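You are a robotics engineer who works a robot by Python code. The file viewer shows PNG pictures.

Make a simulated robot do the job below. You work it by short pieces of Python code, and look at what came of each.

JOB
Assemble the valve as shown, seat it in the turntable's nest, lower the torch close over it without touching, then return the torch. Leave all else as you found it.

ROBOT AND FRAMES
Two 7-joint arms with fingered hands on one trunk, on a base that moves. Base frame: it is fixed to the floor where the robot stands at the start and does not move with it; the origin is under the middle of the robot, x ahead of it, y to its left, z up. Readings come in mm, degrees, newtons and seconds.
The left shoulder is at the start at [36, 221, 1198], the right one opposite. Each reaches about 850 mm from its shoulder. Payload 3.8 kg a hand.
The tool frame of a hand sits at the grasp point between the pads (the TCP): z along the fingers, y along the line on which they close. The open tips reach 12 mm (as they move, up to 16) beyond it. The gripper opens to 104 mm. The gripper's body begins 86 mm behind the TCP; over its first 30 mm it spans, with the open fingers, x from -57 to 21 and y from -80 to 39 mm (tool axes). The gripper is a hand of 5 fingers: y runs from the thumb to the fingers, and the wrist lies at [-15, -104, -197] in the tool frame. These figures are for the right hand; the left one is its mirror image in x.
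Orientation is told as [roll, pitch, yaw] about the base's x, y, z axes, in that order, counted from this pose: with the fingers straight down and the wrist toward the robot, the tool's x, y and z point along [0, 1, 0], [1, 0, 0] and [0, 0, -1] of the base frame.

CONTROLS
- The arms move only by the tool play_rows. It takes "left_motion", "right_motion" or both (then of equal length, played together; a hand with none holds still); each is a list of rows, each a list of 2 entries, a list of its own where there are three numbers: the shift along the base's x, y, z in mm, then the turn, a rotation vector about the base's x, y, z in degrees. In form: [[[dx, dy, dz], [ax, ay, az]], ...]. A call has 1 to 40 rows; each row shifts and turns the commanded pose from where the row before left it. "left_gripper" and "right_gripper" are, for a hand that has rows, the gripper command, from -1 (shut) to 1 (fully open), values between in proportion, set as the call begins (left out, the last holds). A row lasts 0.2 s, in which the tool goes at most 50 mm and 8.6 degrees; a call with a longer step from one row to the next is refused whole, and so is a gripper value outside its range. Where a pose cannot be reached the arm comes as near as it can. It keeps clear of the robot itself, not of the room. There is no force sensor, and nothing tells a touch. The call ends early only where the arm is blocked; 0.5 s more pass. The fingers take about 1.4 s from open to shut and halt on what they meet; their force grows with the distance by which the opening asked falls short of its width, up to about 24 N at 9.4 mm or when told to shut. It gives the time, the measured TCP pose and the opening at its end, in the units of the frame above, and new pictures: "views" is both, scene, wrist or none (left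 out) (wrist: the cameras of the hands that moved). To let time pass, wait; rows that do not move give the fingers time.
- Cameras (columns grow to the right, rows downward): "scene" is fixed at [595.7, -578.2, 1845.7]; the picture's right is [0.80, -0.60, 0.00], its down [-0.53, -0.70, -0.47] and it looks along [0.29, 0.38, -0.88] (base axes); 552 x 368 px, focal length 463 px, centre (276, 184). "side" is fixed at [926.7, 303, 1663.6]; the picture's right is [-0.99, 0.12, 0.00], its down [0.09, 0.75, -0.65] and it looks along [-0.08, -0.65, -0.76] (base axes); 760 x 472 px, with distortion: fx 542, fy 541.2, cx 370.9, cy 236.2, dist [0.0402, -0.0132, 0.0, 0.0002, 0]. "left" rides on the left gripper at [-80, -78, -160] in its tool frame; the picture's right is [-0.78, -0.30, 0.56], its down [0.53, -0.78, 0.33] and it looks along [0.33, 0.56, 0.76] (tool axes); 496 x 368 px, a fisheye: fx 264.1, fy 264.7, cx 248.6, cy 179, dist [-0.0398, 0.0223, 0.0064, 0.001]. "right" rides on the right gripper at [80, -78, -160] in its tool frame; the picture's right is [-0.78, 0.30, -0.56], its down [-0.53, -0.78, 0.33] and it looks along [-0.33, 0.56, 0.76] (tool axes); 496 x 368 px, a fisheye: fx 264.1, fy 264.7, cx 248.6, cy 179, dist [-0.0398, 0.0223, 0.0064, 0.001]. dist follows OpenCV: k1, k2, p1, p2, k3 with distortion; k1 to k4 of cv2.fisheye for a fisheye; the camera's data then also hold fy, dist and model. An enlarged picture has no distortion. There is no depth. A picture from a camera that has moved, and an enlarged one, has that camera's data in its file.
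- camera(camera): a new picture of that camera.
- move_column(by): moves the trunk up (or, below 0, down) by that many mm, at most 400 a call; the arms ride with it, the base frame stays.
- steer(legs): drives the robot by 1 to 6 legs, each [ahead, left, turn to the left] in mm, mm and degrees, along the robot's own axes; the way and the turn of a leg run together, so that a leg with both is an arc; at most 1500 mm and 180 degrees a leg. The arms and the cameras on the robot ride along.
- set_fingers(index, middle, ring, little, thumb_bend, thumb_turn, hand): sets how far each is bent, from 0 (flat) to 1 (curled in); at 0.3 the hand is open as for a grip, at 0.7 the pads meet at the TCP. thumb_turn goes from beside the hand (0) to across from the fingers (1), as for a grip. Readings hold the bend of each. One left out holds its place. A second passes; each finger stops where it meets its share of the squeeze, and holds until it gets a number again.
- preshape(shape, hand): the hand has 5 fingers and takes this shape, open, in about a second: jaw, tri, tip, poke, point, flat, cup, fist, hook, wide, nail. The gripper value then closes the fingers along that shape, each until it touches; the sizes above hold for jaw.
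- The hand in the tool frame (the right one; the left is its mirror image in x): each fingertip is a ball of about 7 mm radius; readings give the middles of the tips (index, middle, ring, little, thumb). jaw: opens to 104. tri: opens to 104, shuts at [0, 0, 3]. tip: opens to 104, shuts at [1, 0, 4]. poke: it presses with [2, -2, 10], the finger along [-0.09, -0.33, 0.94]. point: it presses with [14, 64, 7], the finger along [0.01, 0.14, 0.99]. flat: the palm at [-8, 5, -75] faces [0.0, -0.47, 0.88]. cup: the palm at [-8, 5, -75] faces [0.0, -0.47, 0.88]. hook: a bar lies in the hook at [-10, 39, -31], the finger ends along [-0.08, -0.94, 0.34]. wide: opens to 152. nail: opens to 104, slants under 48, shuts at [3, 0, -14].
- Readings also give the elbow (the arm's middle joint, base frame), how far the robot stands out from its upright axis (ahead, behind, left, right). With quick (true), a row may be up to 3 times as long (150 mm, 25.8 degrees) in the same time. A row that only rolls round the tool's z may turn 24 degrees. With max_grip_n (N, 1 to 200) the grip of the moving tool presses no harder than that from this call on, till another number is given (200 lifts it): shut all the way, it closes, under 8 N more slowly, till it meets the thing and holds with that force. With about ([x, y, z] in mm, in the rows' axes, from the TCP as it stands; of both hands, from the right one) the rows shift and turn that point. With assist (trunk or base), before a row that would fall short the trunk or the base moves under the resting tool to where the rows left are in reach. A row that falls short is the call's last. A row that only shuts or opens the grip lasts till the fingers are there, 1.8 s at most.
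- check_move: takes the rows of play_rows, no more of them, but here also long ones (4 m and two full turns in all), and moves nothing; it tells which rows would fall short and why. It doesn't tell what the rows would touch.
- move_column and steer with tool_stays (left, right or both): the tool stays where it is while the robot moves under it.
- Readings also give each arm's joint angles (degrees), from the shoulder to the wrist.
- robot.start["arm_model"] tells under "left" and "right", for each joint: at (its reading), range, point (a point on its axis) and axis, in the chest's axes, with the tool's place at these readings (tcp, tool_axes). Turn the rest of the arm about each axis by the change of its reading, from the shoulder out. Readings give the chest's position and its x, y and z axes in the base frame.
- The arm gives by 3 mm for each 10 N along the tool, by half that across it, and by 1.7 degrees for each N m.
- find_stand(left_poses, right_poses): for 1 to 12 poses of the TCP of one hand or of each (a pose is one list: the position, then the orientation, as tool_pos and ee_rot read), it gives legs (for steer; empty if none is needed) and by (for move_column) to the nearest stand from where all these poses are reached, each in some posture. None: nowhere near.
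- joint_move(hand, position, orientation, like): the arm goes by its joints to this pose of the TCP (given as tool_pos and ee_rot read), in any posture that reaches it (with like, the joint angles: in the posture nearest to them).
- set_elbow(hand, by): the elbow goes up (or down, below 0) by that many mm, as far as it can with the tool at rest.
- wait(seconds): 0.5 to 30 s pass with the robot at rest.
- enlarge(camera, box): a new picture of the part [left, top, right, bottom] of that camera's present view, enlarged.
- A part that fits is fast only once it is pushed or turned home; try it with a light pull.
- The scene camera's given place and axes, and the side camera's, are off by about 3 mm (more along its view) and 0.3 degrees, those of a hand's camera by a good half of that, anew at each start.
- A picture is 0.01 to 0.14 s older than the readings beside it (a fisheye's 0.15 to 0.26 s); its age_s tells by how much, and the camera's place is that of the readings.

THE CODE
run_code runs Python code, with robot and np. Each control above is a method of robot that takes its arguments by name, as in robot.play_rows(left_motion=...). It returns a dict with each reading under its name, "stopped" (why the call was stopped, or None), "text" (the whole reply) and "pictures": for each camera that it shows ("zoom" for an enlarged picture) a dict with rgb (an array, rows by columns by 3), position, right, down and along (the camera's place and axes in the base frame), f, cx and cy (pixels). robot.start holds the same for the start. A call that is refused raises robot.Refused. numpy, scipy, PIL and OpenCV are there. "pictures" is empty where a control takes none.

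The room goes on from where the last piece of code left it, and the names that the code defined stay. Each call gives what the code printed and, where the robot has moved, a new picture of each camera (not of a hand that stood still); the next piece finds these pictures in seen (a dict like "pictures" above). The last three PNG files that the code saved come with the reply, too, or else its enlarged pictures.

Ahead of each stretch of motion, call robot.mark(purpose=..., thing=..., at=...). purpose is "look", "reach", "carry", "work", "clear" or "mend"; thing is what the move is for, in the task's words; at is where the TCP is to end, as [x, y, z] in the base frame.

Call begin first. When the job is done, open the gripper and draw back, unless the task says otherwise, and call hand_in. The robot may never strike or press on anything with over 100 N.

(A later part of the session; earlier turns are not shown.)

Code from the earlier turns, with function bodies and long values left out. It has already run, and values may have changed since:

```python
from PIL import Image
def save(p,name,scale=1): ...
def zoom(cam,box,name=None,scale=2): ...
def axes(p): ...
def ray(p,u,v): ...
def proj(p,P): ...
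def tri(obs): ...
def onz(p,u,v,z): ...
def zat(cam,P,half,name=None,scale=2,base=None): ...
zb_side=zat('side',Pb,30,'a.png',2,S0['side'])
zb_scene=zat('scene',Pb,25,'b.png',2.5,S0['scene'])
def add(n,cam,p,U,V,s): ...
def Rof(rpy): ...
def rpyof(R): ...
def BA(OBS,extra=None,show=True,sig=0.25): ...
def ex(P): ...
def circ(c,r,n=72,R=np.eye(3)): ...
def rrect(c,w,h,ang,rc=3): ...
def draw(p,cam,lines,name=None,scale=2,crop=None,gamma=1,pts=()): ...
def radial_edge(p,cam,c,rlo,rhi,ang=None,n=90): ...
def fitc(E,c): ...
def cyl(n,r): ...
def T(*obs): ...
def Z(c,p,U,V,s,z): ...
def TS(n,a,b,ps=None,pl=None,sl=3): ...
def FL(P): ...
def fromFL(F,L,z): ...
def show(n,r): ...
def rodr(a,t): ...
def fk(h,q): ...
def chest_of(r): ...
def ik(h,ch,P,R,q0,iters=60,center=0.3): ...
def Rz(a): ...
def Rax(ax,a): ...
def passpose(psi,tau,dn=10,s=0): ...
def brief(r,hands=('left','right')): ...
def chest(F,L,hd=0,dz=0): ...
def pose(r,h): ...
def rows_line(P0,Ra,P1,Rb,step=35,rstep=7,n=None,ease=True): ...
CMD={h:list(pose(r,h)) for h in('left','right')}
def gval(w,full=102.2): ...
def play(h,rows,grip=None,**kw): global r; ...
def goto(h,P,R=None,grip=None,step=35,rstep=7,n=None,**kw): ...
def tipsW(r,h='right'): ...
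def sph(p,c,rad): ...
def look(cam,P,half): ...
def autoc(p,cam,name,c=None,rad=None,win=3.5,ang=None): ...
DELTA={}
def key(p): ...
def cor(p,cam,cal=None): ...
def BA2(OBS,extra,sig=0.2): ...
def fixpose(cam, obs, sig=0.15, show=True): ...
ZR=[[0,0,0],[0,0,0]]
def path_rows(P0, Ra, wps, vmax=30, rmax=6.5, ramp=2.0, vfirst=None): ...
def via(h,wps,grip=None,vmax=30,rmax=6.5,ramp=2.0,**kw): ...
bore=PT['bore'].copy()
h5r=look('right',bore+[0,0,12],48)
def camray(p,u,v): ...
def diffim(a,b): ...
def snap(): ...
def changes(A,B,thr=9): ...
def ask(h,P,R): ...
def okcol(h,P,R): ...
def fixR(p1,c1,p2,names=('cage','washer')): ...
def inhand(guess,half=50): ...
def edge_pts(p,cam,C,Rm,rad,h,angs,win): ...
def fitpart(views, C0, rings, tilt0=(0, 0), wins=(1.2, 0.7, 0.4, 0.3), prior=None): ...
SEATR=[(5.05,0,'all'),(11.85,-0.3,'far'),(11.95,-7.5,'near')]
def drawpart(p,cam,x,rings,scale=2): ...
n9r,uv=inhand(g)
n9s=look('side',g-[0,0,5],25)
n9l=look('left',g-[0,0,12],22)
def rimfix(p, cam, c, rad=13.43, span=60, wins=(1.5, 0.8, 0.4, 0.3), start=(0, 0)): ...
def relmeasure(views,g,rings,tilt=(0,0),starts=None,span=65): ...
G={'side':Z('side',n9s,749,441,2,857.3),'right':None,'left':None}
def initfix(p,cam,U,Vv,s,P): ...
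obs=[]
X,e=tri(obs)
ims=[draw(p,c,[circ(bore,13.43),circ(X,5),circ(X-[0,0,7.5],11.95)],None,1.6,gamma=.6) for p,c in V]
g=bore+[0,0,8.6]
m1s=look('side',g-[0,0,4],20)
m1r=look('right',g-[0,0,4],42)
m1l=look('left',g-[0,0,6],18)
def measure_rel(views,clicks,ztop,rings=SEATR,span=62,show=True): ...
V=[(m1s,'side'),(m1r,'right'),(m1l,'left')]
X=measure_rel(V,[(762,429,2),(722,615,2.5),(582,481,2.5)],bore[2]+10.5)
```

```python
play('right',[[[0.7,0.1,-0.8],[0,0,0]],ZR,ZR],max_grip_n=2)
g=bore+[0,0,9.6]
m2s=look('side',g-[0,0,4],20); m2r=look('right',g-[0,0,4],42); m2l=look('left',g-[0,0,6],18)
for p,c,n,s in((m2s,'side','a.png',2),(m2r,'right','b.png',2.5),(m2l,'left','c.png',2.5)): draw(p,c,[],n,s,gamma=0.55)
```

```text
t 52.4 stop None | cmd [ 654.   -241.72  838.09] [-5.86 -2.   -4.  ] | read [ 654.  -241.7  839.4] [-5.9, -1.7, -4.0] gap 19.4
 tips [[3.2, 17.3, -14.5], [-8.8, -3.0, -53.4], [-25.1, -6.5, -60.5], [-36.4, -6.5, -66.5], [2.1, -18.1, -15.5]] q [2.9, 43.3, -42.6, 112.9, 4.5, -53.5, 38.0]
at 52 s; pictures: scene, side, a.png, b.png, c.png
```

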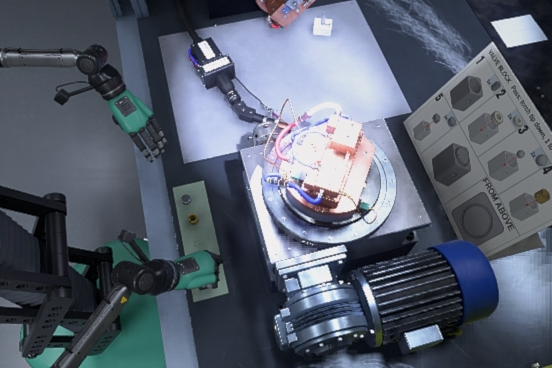

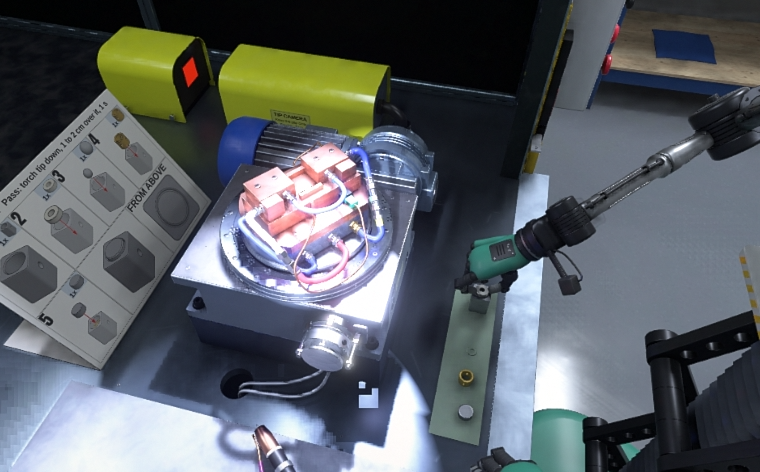

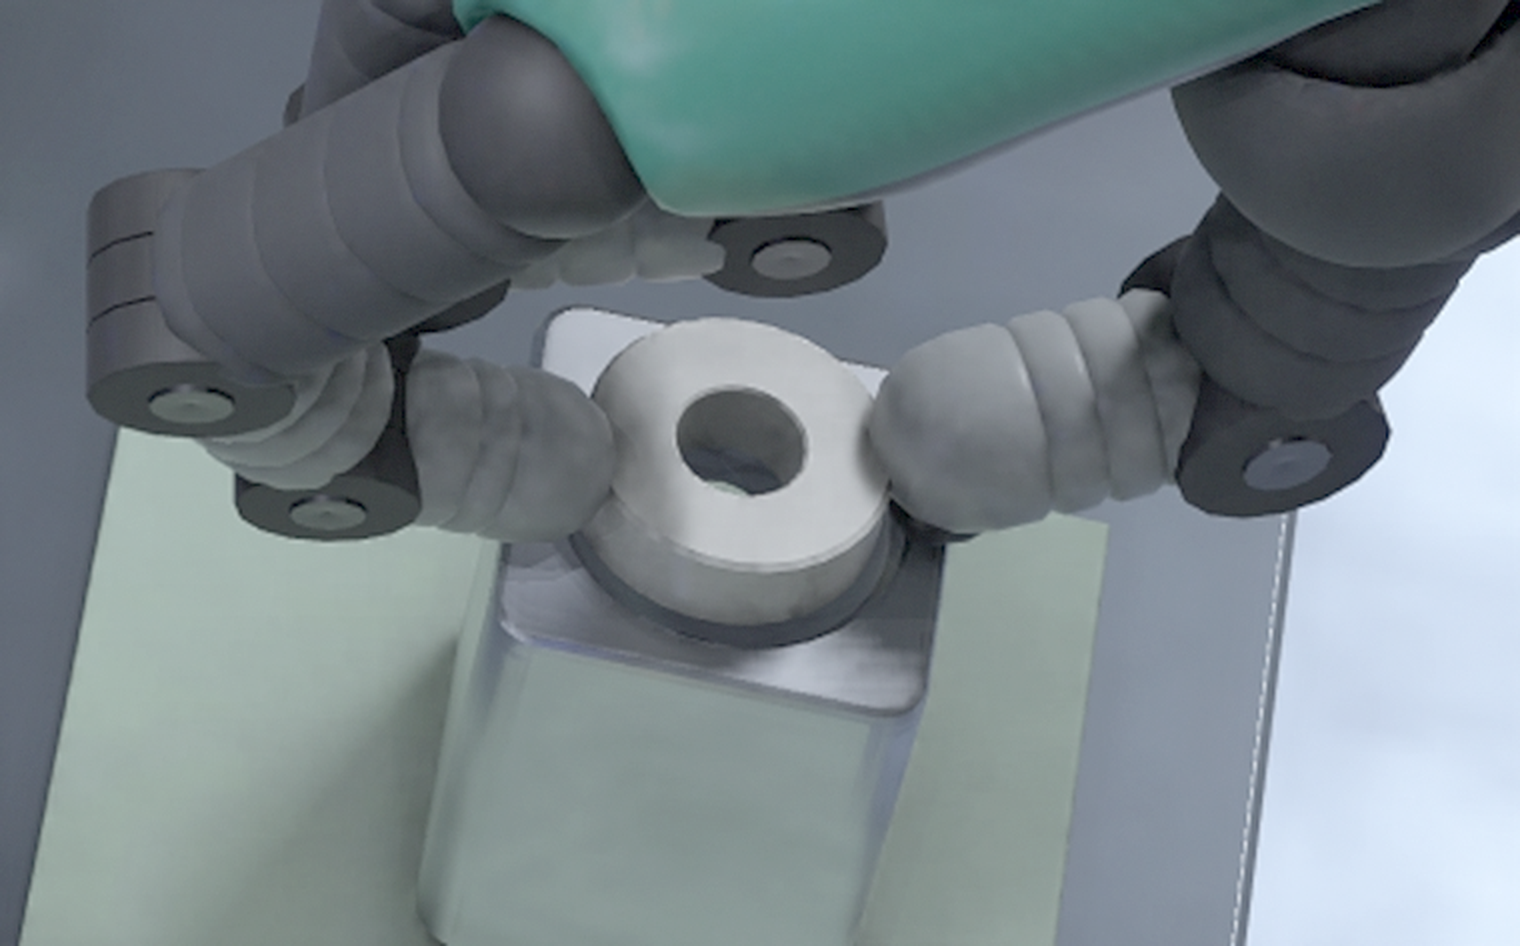

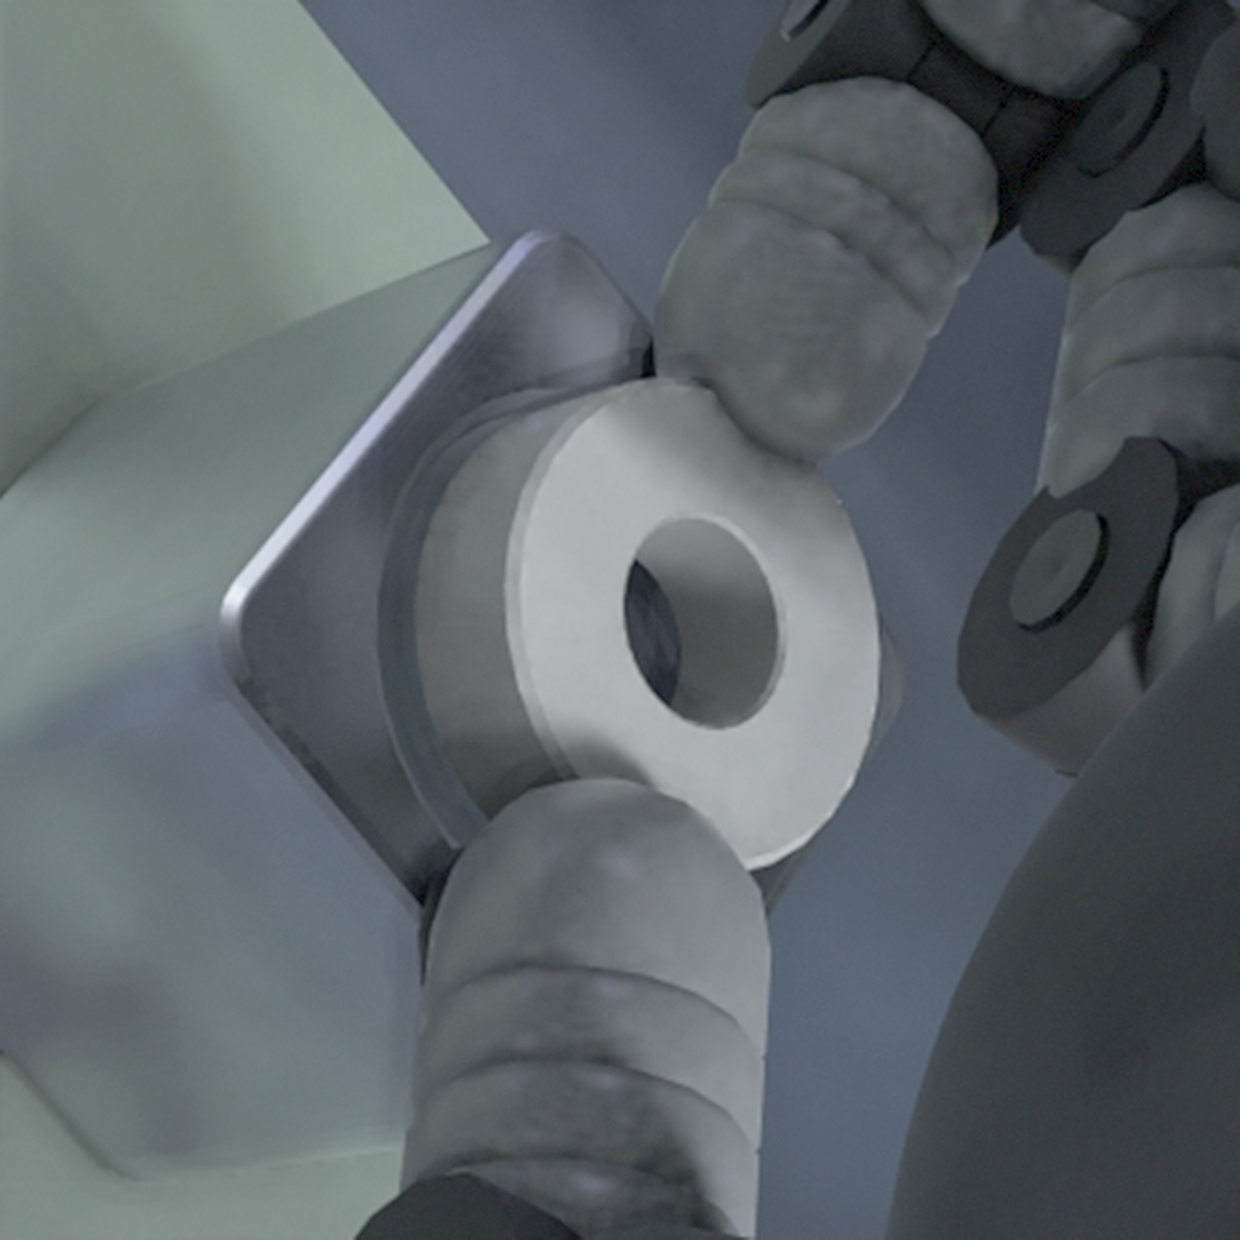

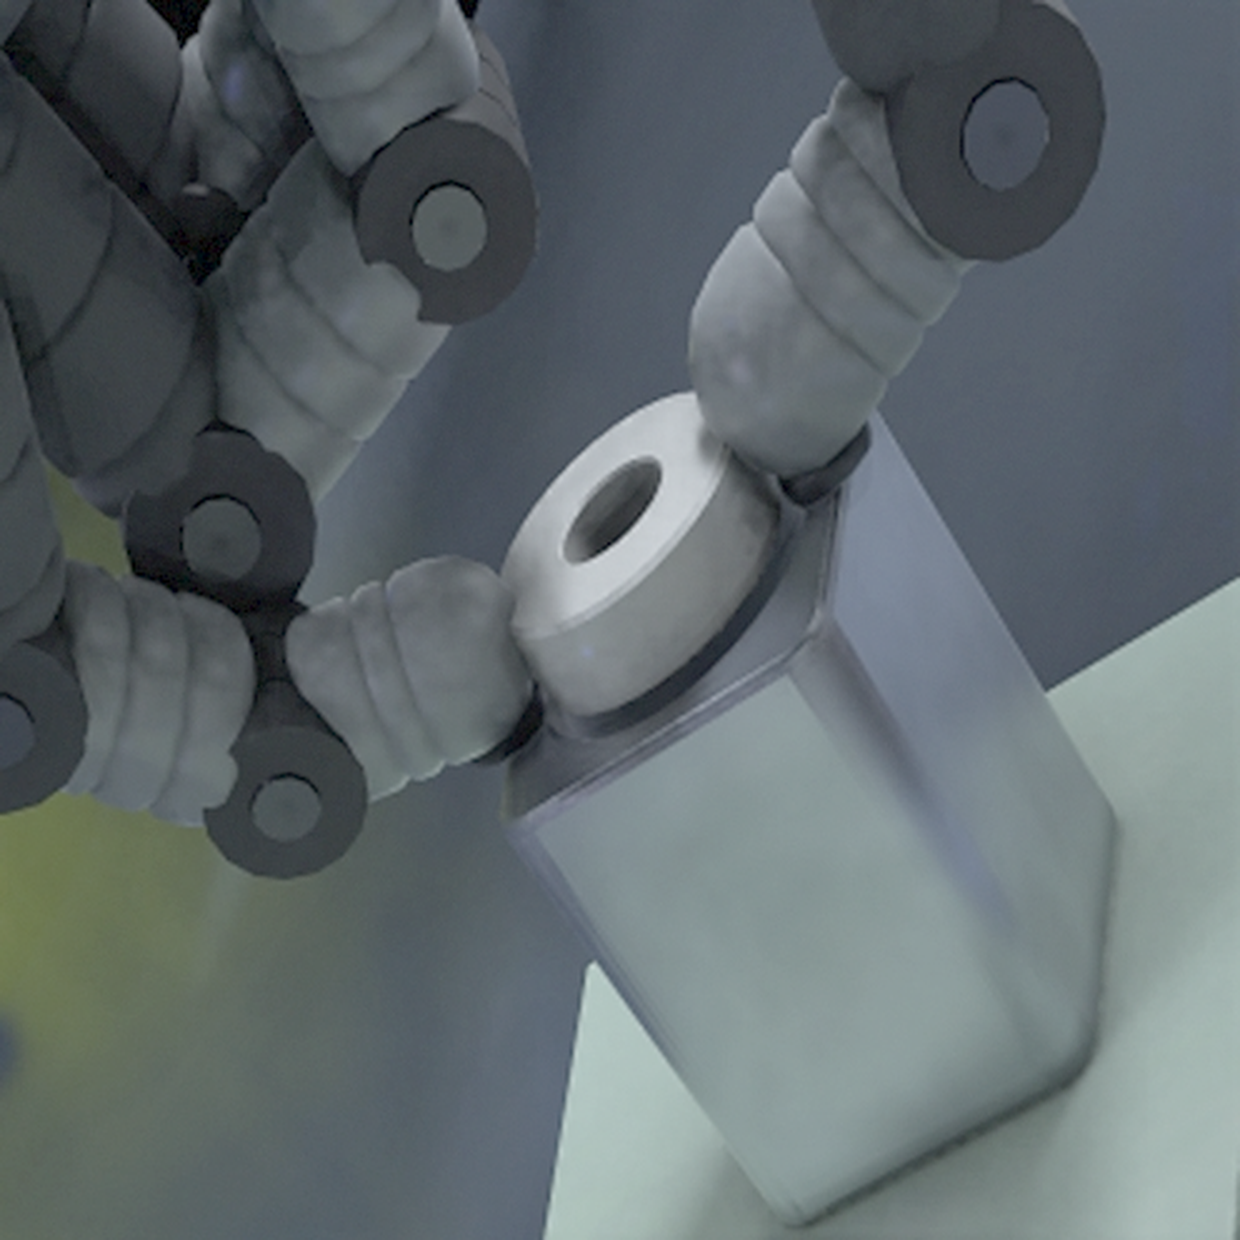

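```python
import inspect
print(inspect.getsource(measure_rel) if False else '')
try:
    out=measure_rel([(m2s,'side'),(m2r,'right'),(m2l,'left')],[(741,440,2),(705,622,2.5),(612,509,2.5)],bore[2]+8.8)
    print(out)
except Exception as e:
    import traceback; traceback.print_exc()
print(CMD)
```

```text
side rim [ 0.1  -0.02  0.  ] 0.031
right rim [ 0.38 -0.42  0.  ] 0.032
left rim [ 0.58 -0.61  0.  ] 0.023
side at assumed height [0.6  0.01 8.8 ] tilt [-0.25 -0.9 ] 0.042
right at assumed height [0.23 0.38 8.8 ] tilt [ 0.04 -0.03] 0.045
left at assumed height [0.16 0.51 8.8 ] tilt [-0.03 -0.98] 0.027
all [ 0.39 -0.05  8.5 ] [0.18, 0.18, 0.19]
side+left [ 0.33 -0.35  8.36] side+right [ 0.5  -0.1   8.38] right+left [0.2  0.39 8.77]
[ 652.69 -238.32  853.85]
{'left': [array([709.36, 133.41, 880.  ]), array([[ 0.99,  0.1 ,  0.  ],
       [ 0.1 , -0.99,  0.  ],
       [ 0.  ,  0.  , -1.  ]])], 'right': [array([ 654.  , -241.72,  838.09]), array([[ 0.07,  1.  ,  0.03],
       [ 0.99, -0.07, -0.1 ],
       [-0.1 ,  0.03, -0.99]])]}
at 52 s; pictures: none, as the robot has not moved
```

```python
robot.mark(purpose='carry',thing='white seat',at=[653.7,-241.7,837.5])
r=play('right',[[[-0.3,0,-0.6],[0,0,0]],ZR],None)
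robot.mark(purpose='clear',thing='white seat',at=[653.7,-241.7,837.5])
r=play('right',[ZR,ZR],-0.38)
print(r['text'][:900])
a=look('right',bore,35); b=look('side',bore,35)
```

```text
t 52.9 stop None | cmd [ 653.7  -241.72  837.49] [-5.86 -2.   -4.  ] | read [ 653.  -243.2  839.6] [-5.8, -1.8, -4.0] gap 19.5
 tips [[3.2, 17.3, -14.5], [-8.0, -3.9, -52.2], [-25.1, -5.5, -60.0], [-35.4, -7.8, -65.3], [2.1, -18.1, -15.5]] q [2.8, 43.5, -42.5, 113.0, 4.5, -53.4, 38.0]
t 54.3 stop None | cmd [ 653.7  -241.72  837.49] [-5.86 -2.   -4.  ] | read [ 652.8 -243.3  839.4] [-5.9, -1.8, -4.0] gap 31.2
 tips [[2.0, 23.0, -12.7], [-9.5, -3.6, -47.1], [-24.5, -6.9, -55.6], [-36.0, -8.0, -61.4], [1.3, -23.9, -15.1]] q [2.8, 43.5, -42.5, 112.9, 4.5, -53.3, 38.0]
clock: 54.3
left_tool_pos: [708.1, 133.6, 880.2]
left_ee_rot: [0.1, 0.2, -84.0]
left_finger_gap: 103.7
left_shape: jaw
left_bend: [0.3, 0.3, 0.3, 0.3, 0.3, 0.97]
left_fingertips: [[-5.7, 58.3, 2.8], [10.6, 58.1, 4.5], [27.9, 59.9, -0.2], [42.8, 56.9, -19.7], [0.5, -59.1, 2.0]]
left_joint angles: [-23.5, 36.8, 0.1, 120.4, 60.7, -65.8, -50.7]
left_elbow: [445.0, 431.5, 1095.3]
right_tool_pos: [652.8, -243.3, 839.4]
right_ee_rot: [-5.9, -1.8, -4.0]
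right_finger_gap: 31.2
right_shape: nail
right_bend: [0.7, 0.93, 0.95, 0.97, 0.5, 1.0]
right_fingertips: [[2.0, 23.0, -12.7], [-9.5, -3.6, -47.1], [-24.5, -6.9, -55.6], [-36.0, -8.0, -61.4], [1.3, -23.9, -15.1]]
right_joint angles: [2.8, 43.5, -42.5, 112.9, 4.5, -53.3, 38.0]
right_elbow: [242.7, -351.3, 1099.5]
right joints allow a turn about the tool's z of: [130.0, -220.0]
trunk travel left (down, up): [-392.0, 64.0]
robot x, y, heading: [352.2
at 54 s; pictures: scene, right, side, 326_zoom.png, 327_zoom.png
```

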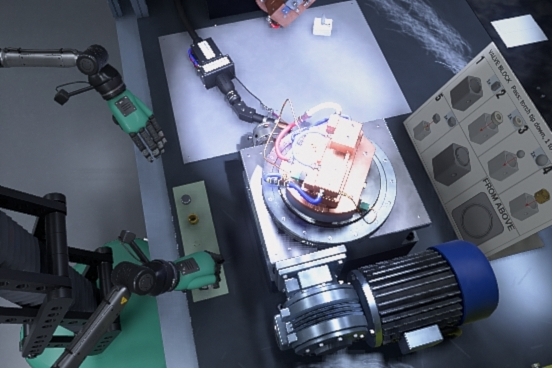

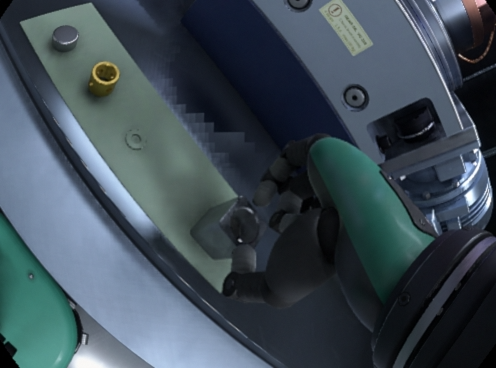

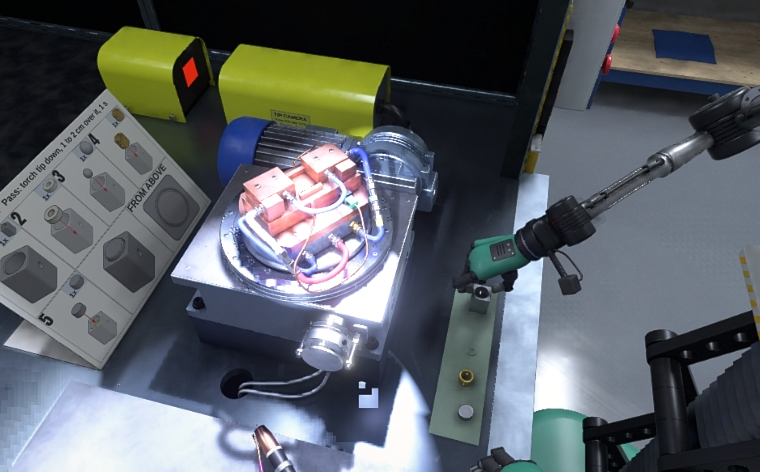

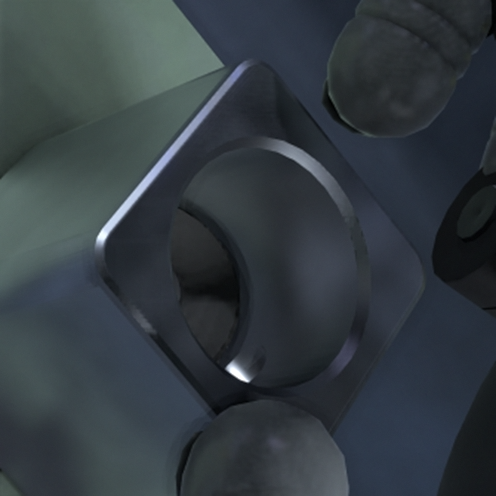

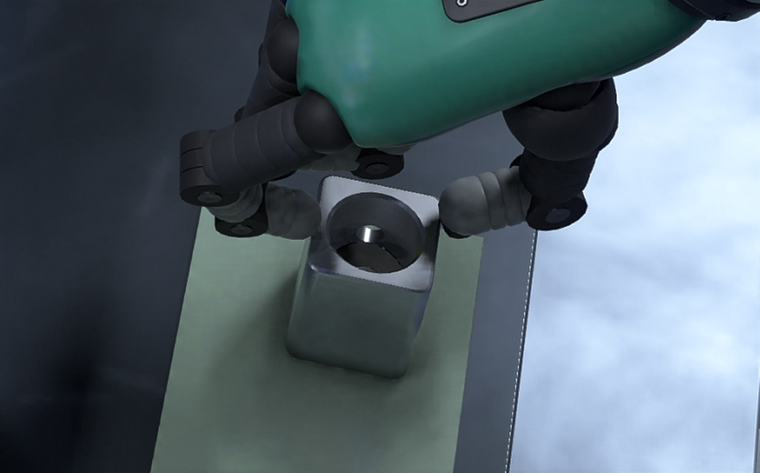

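```python
import inspect
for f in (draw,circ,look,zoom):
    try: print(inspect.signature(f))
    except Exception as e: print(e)
ps=look('side',bore,22); pr=look('right',bore,25); pl=look('left',bore,25)
```

```text
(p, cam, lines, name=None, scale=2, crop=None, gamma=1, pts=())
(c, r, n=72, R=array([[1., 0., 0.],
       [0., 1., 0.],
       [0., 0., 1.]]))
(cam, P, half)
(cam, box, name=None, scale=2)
at 54 s; pictures: 329_zoom.png, 331_zoom.png, 333_zoom.png
```

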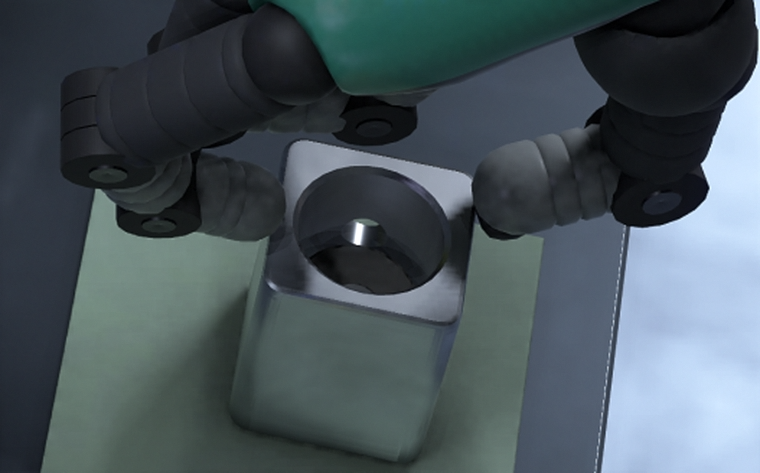

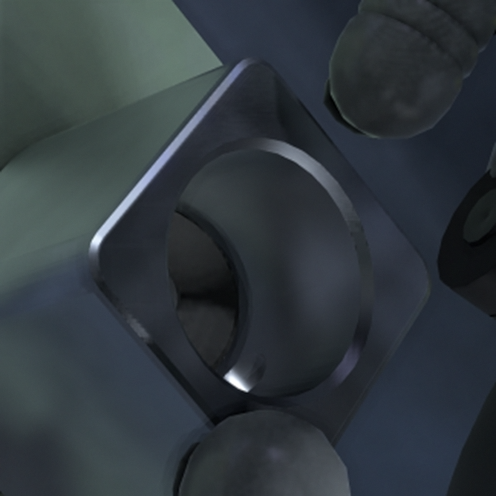

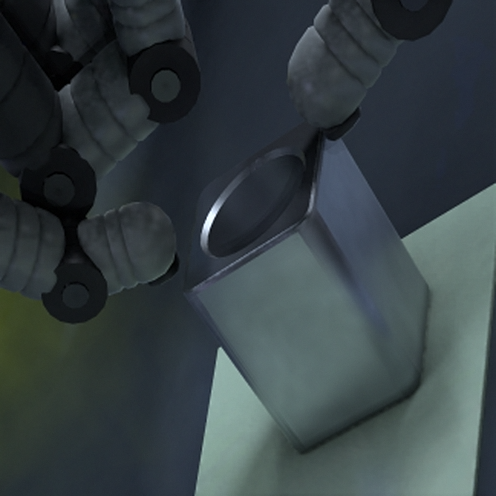

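```python
def ringsat(depths,rr=12.0):
    L=[circ(bore,13.5),circ(bore-[0,0,1],12.5)]
    for d in depths: L.append(circ(bore-[0,0,d],rr))
    return L
try:
    draw(ps,'side',ringsat([20,26]),name='d_s.png',scale=2,gamma=0.55)
    draw(pr,'right',ringsat([20,26]),name='d_r.png',scale=2,gamma=0.55)
except Exception as e:
    import traceback; traceback.print_exc()
print(SEATR)
```

```text
[(5.05, 0, 'all'), (11.85, -0.3, 'far'), (11.95, -7.5, 'near')]
at 54 s; pictures: d_s.png, d_r.png
```

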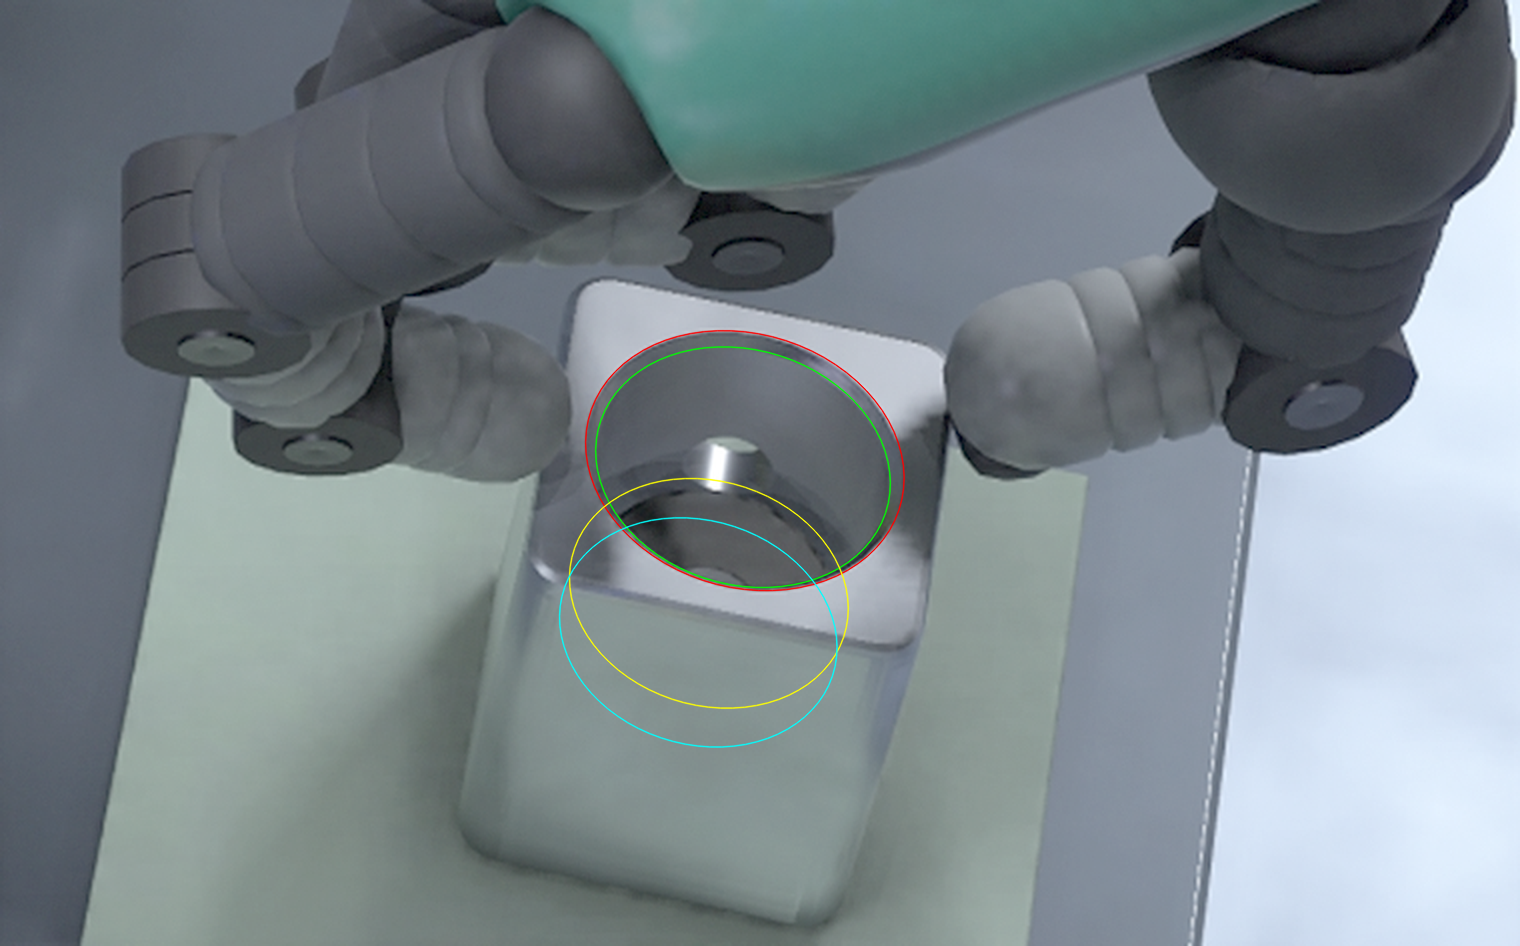

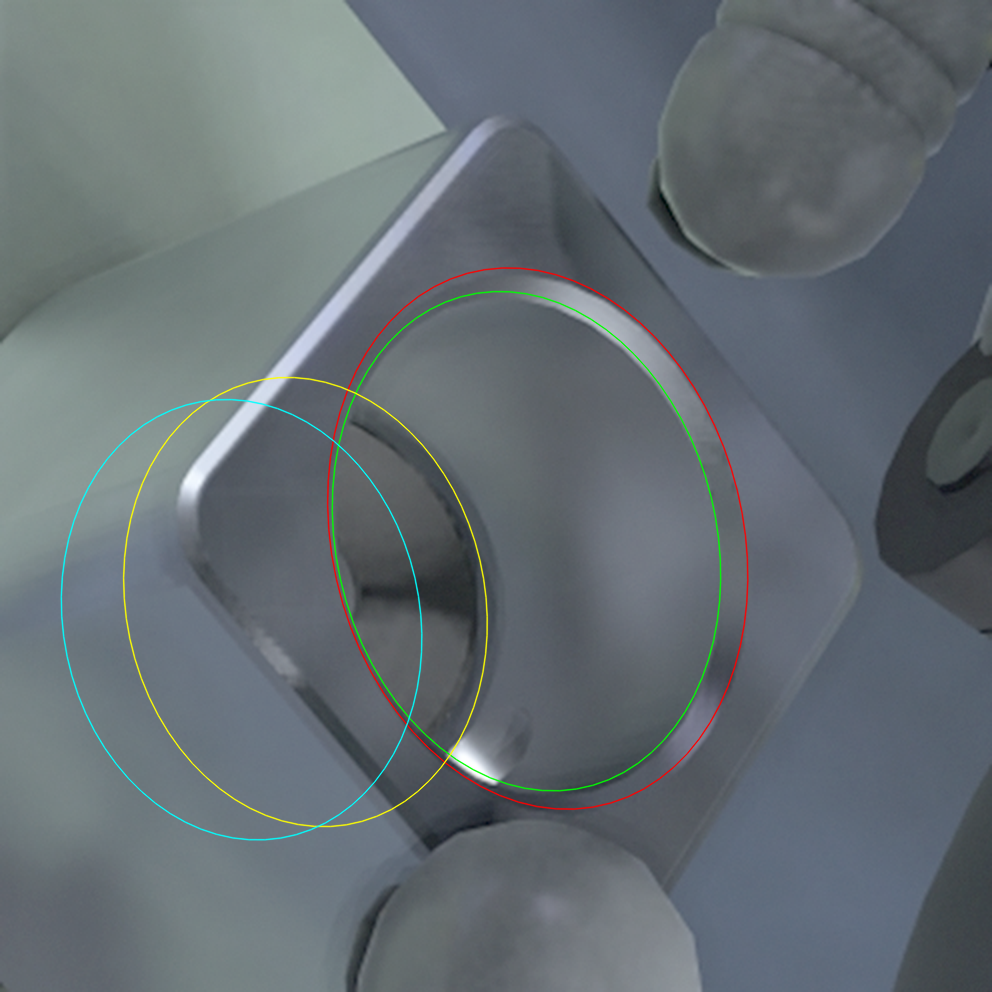

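```python
res=[]
for k,v in list(globals().items()):
    if isinstance(v,dict) and 'rgb' in v and 'along' in v:
        pos=np.array(v['position'],float); al=np.array(v['along'],float)
        d=bore-pos; dist=np.linalg.norm(d)
        ang=np.degrees(np.arccos(np.clip(d@al/dist/np.linalg.norm(al),-1,1)))
        u=v['cx']+v['f']*(d@np.array(v['right']))/(d@al); w=v['cy']+v['f']*(d@np.array(v['down']))/(d@al)
        H,W=v['rgb'].shape[:2]
        if 0<u<W and 0<w<H and d@al>0:
            res.append((k,np.round(pos),round(v['f']/dist,1),round(np.degrees(np.arctan2(np.hypot(d[0],d[1]),-d[2])),1)))
for x in res: print(x)
import os; print(os.getcwd(), len(os.listdir('.')))
```

```text
('z3', array([ 927.,  303., 1664.]), np.float64(1.4), np.float64(36.6))
('zl2', array([ 449.,  -56., 1108.]), np.float64(1.0), np.float64(46.1))
('a', array([ 577., -142.,  988.]), np.float64(9.5), np.float64(40.5))
('b', array([ 927.,  303., 1664.]), np.float64(3.6), np.float64(36.6))
('zs', array([ 596., -578., 1846.]), np.float64(1.2), np.float64(19.0))
('zr', array([ 329., -355., 1136.]), np.float64(1.3), np.float64(49.7))
('zb_side', array([ 927.,  303., 1664.]), np.float64(4.2), np.float64(36.6))
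('zb_scene', array([ 596., -578., 1846.]), np.float64(3.2), np.float64(19.0))
('zb_left', array([ 449.,  -56., 1108.]), np.float64(2.1), np.float64(46.1))
('zb_right', array([ 329., -355., 1136.]), np.float64(2.6), np.float64(49.7))
('p', array([ 620.,  202., 1041.]), np.float64(3.8), np.float64(66.0))
('h5s', array([ 927.,  303., 1664.]), np.float64(4.6), np.float64(36.6))
('h5r', array([ 636., -130., 1028.]), np.float64(5.9), np.float64(31.0))
('k1s', array([ 927.,  303., 1664.]), np.float64(5.0), np.float64(36.6))
('k1r', array([ 645., -130., 1021.]), np.float64(6.1), np.float64(31.7))
('f1', array([ 596., -578., 1846.]), np.float64(0.9), np.float64(19.0))
('g1', array([ 927.,  303., 1664.]), np.float64(2.2), np.float64(36.6))
('g3', array([ 645., -130., 1021.]), np.float64(0.9), np.float64(31.7))
('n1s', array([ 927.,  303., 1664.]), np.float64(2.5), np.float64(36.6))
('n1r', array([ 648., -104., 1010.]), np.float64(3.9), np.float64(39.2))
('n1l', array([ 620.,  202., 1041.]), np.float64(2.3), np.float64(66.0))
('n2l', array([ 620.,  202., 1041.]), np.float64(3.8), np.float64(66.0))
('n2s', array([ 927.,  303., 1664.]), np.float64(5.0), np.float64(36.6))
('n3s', array([ 927.,  303., 1664.]), np.float64(3.9), np.float64(36.6))
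('n3l', array([ 620.,  202., 1041.]), np.float64(3.2), np.float64(66.0))
('n4s', array([ 927.,  303., 1664.]), np.float64(3.9), np.float64(36.6))
('n4l', array([ 619.,  202., 1041.]), np.float64(3.2), np.float64(66.1))
('n5s', array([ 927.,  303., 1664.]), np.float64(4.5), np.float64(36.6))
('n6s', array([ 927.,  303., 1664.]), np.float64(4.5), np.float64(36.6))
('n7s', array([ 927.,  303., 1664.]), np.float64(5.0), np.float64(36.6))
('n8s', array([ 927.,  303., 1664.]), np.float64(5.0), np.float64(36.6))
('n9r', array([ 578., -141.,  990.]), np.float64(6.5), np.float64(40.1))
('n9s', array([ 927.,  303., 1664.]), np.float64(5.0), np.float64(36.6))
('n9l', array([ 620.,  201., 1041.]), np.float64(3.8), np.float64(66.0))
('m1s', array([ 927.,  303., 1664.]), np.float64(6.3), np.float64(36.6))
('m1r', array([ 578., -141.,  988.]), np.float64(7.9), np.float64(40.6))
('m1l', array([ 620.,  202., 1041.]), np.float64(3.8), np.float64(66.0))
('m2s', array([ 927.,  303., 1664.]), np.float64(6.3), np.float64(36.6))
('m2r', array([ 577., -141.,  989.]), np.float64(7.9), np.float64(40.5))
('m2l', array([ 620.,  202., 1041.]), np.float64(3.8), np.float64(66.0))
('ps', array([ 927.,  303., 1664.]), np.float64(5.7), np.float64(36.6))
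('pr', array([ 577., -142.,  988.]), np.float64(9.8), np.float64(40.5))
('pl', array([ 620.,  202., 1041.]), np.float64(3.8), np.float64(66.0))
/workdir/runs/start0 12
at 54 s; pictures: none, as the robot has not moved
```

```python
draw(zb_scene,'scene',ringsat([21,29,34],12.5),name='d_a.png',scale=2.5,gamma=0.55)
draw(h5r,'right',ringsat([21,29,34],12.5),name='d_b.png',scale=2.5,gamma=0.55)
draw(zb_side,'side',ringsat([21,29,34],12.5),name='d_c.png',scale=2,gamma=0.55)
```

```text
at 54 s; pictures: d_a.png, d_b.png, d_c.png
```

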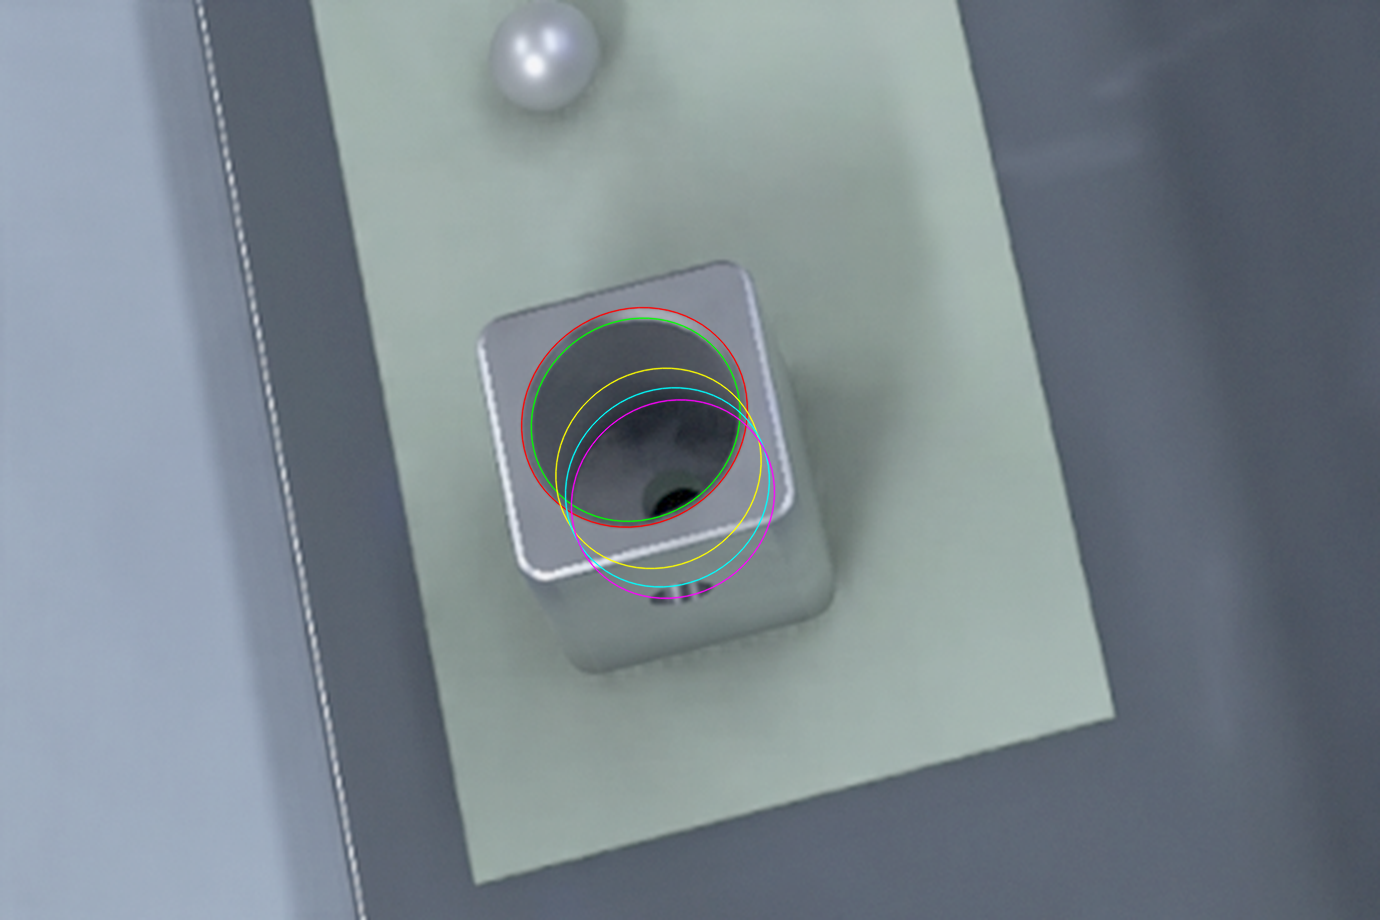

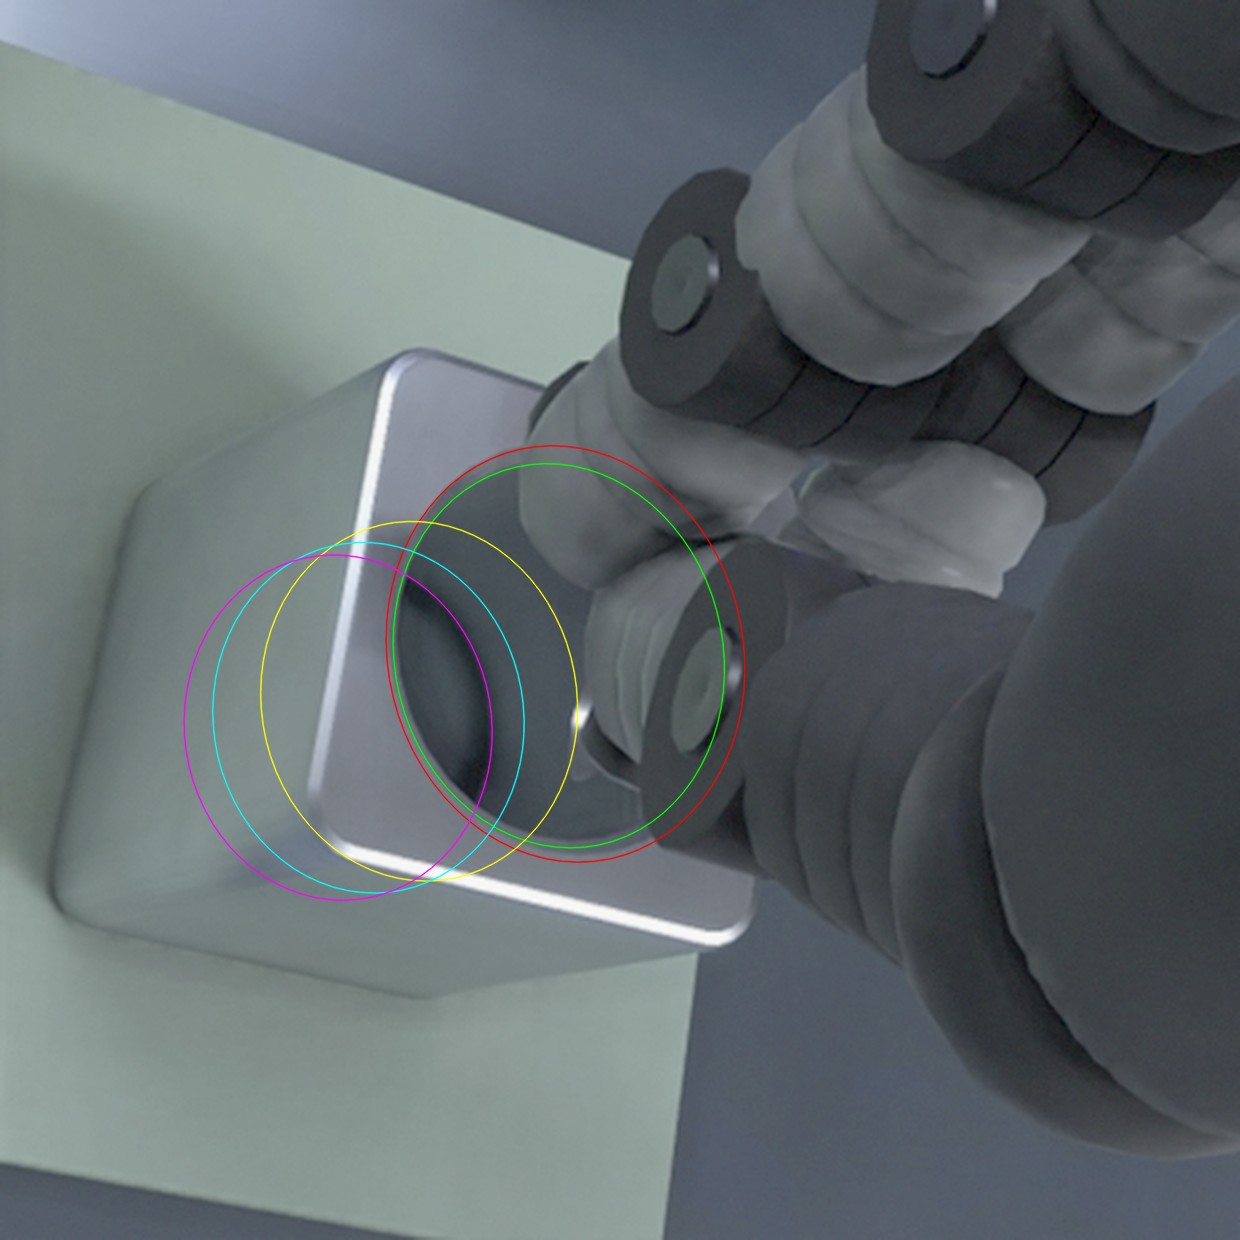

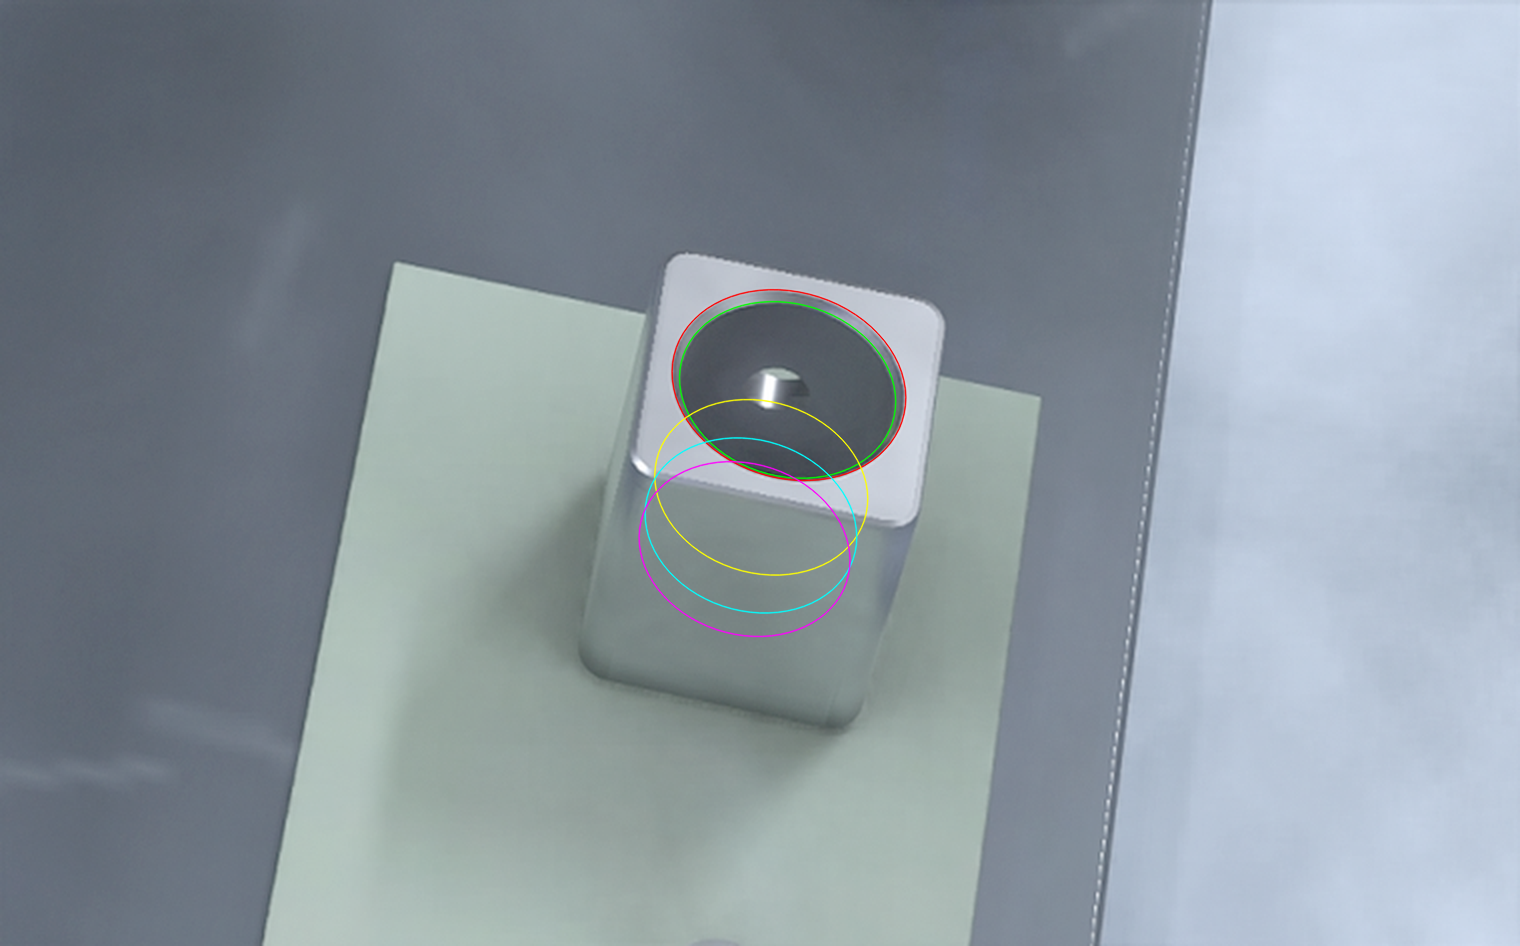

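```python
ps2=look('side',bore-[0,0,8],14); pr2=look('right',bore-[0,0,8],16)
draw(ps2,'side',[circ(bore,13.5)],name='d_s.png',scale=2,gamma=0.45)
draw(pr2,'right',[circ(bore,13.5)],name='d_r.png',scale=2.5,gamma=0.45)
```

```text
at 54 s; pictures: d_s.png, d_r.png
```

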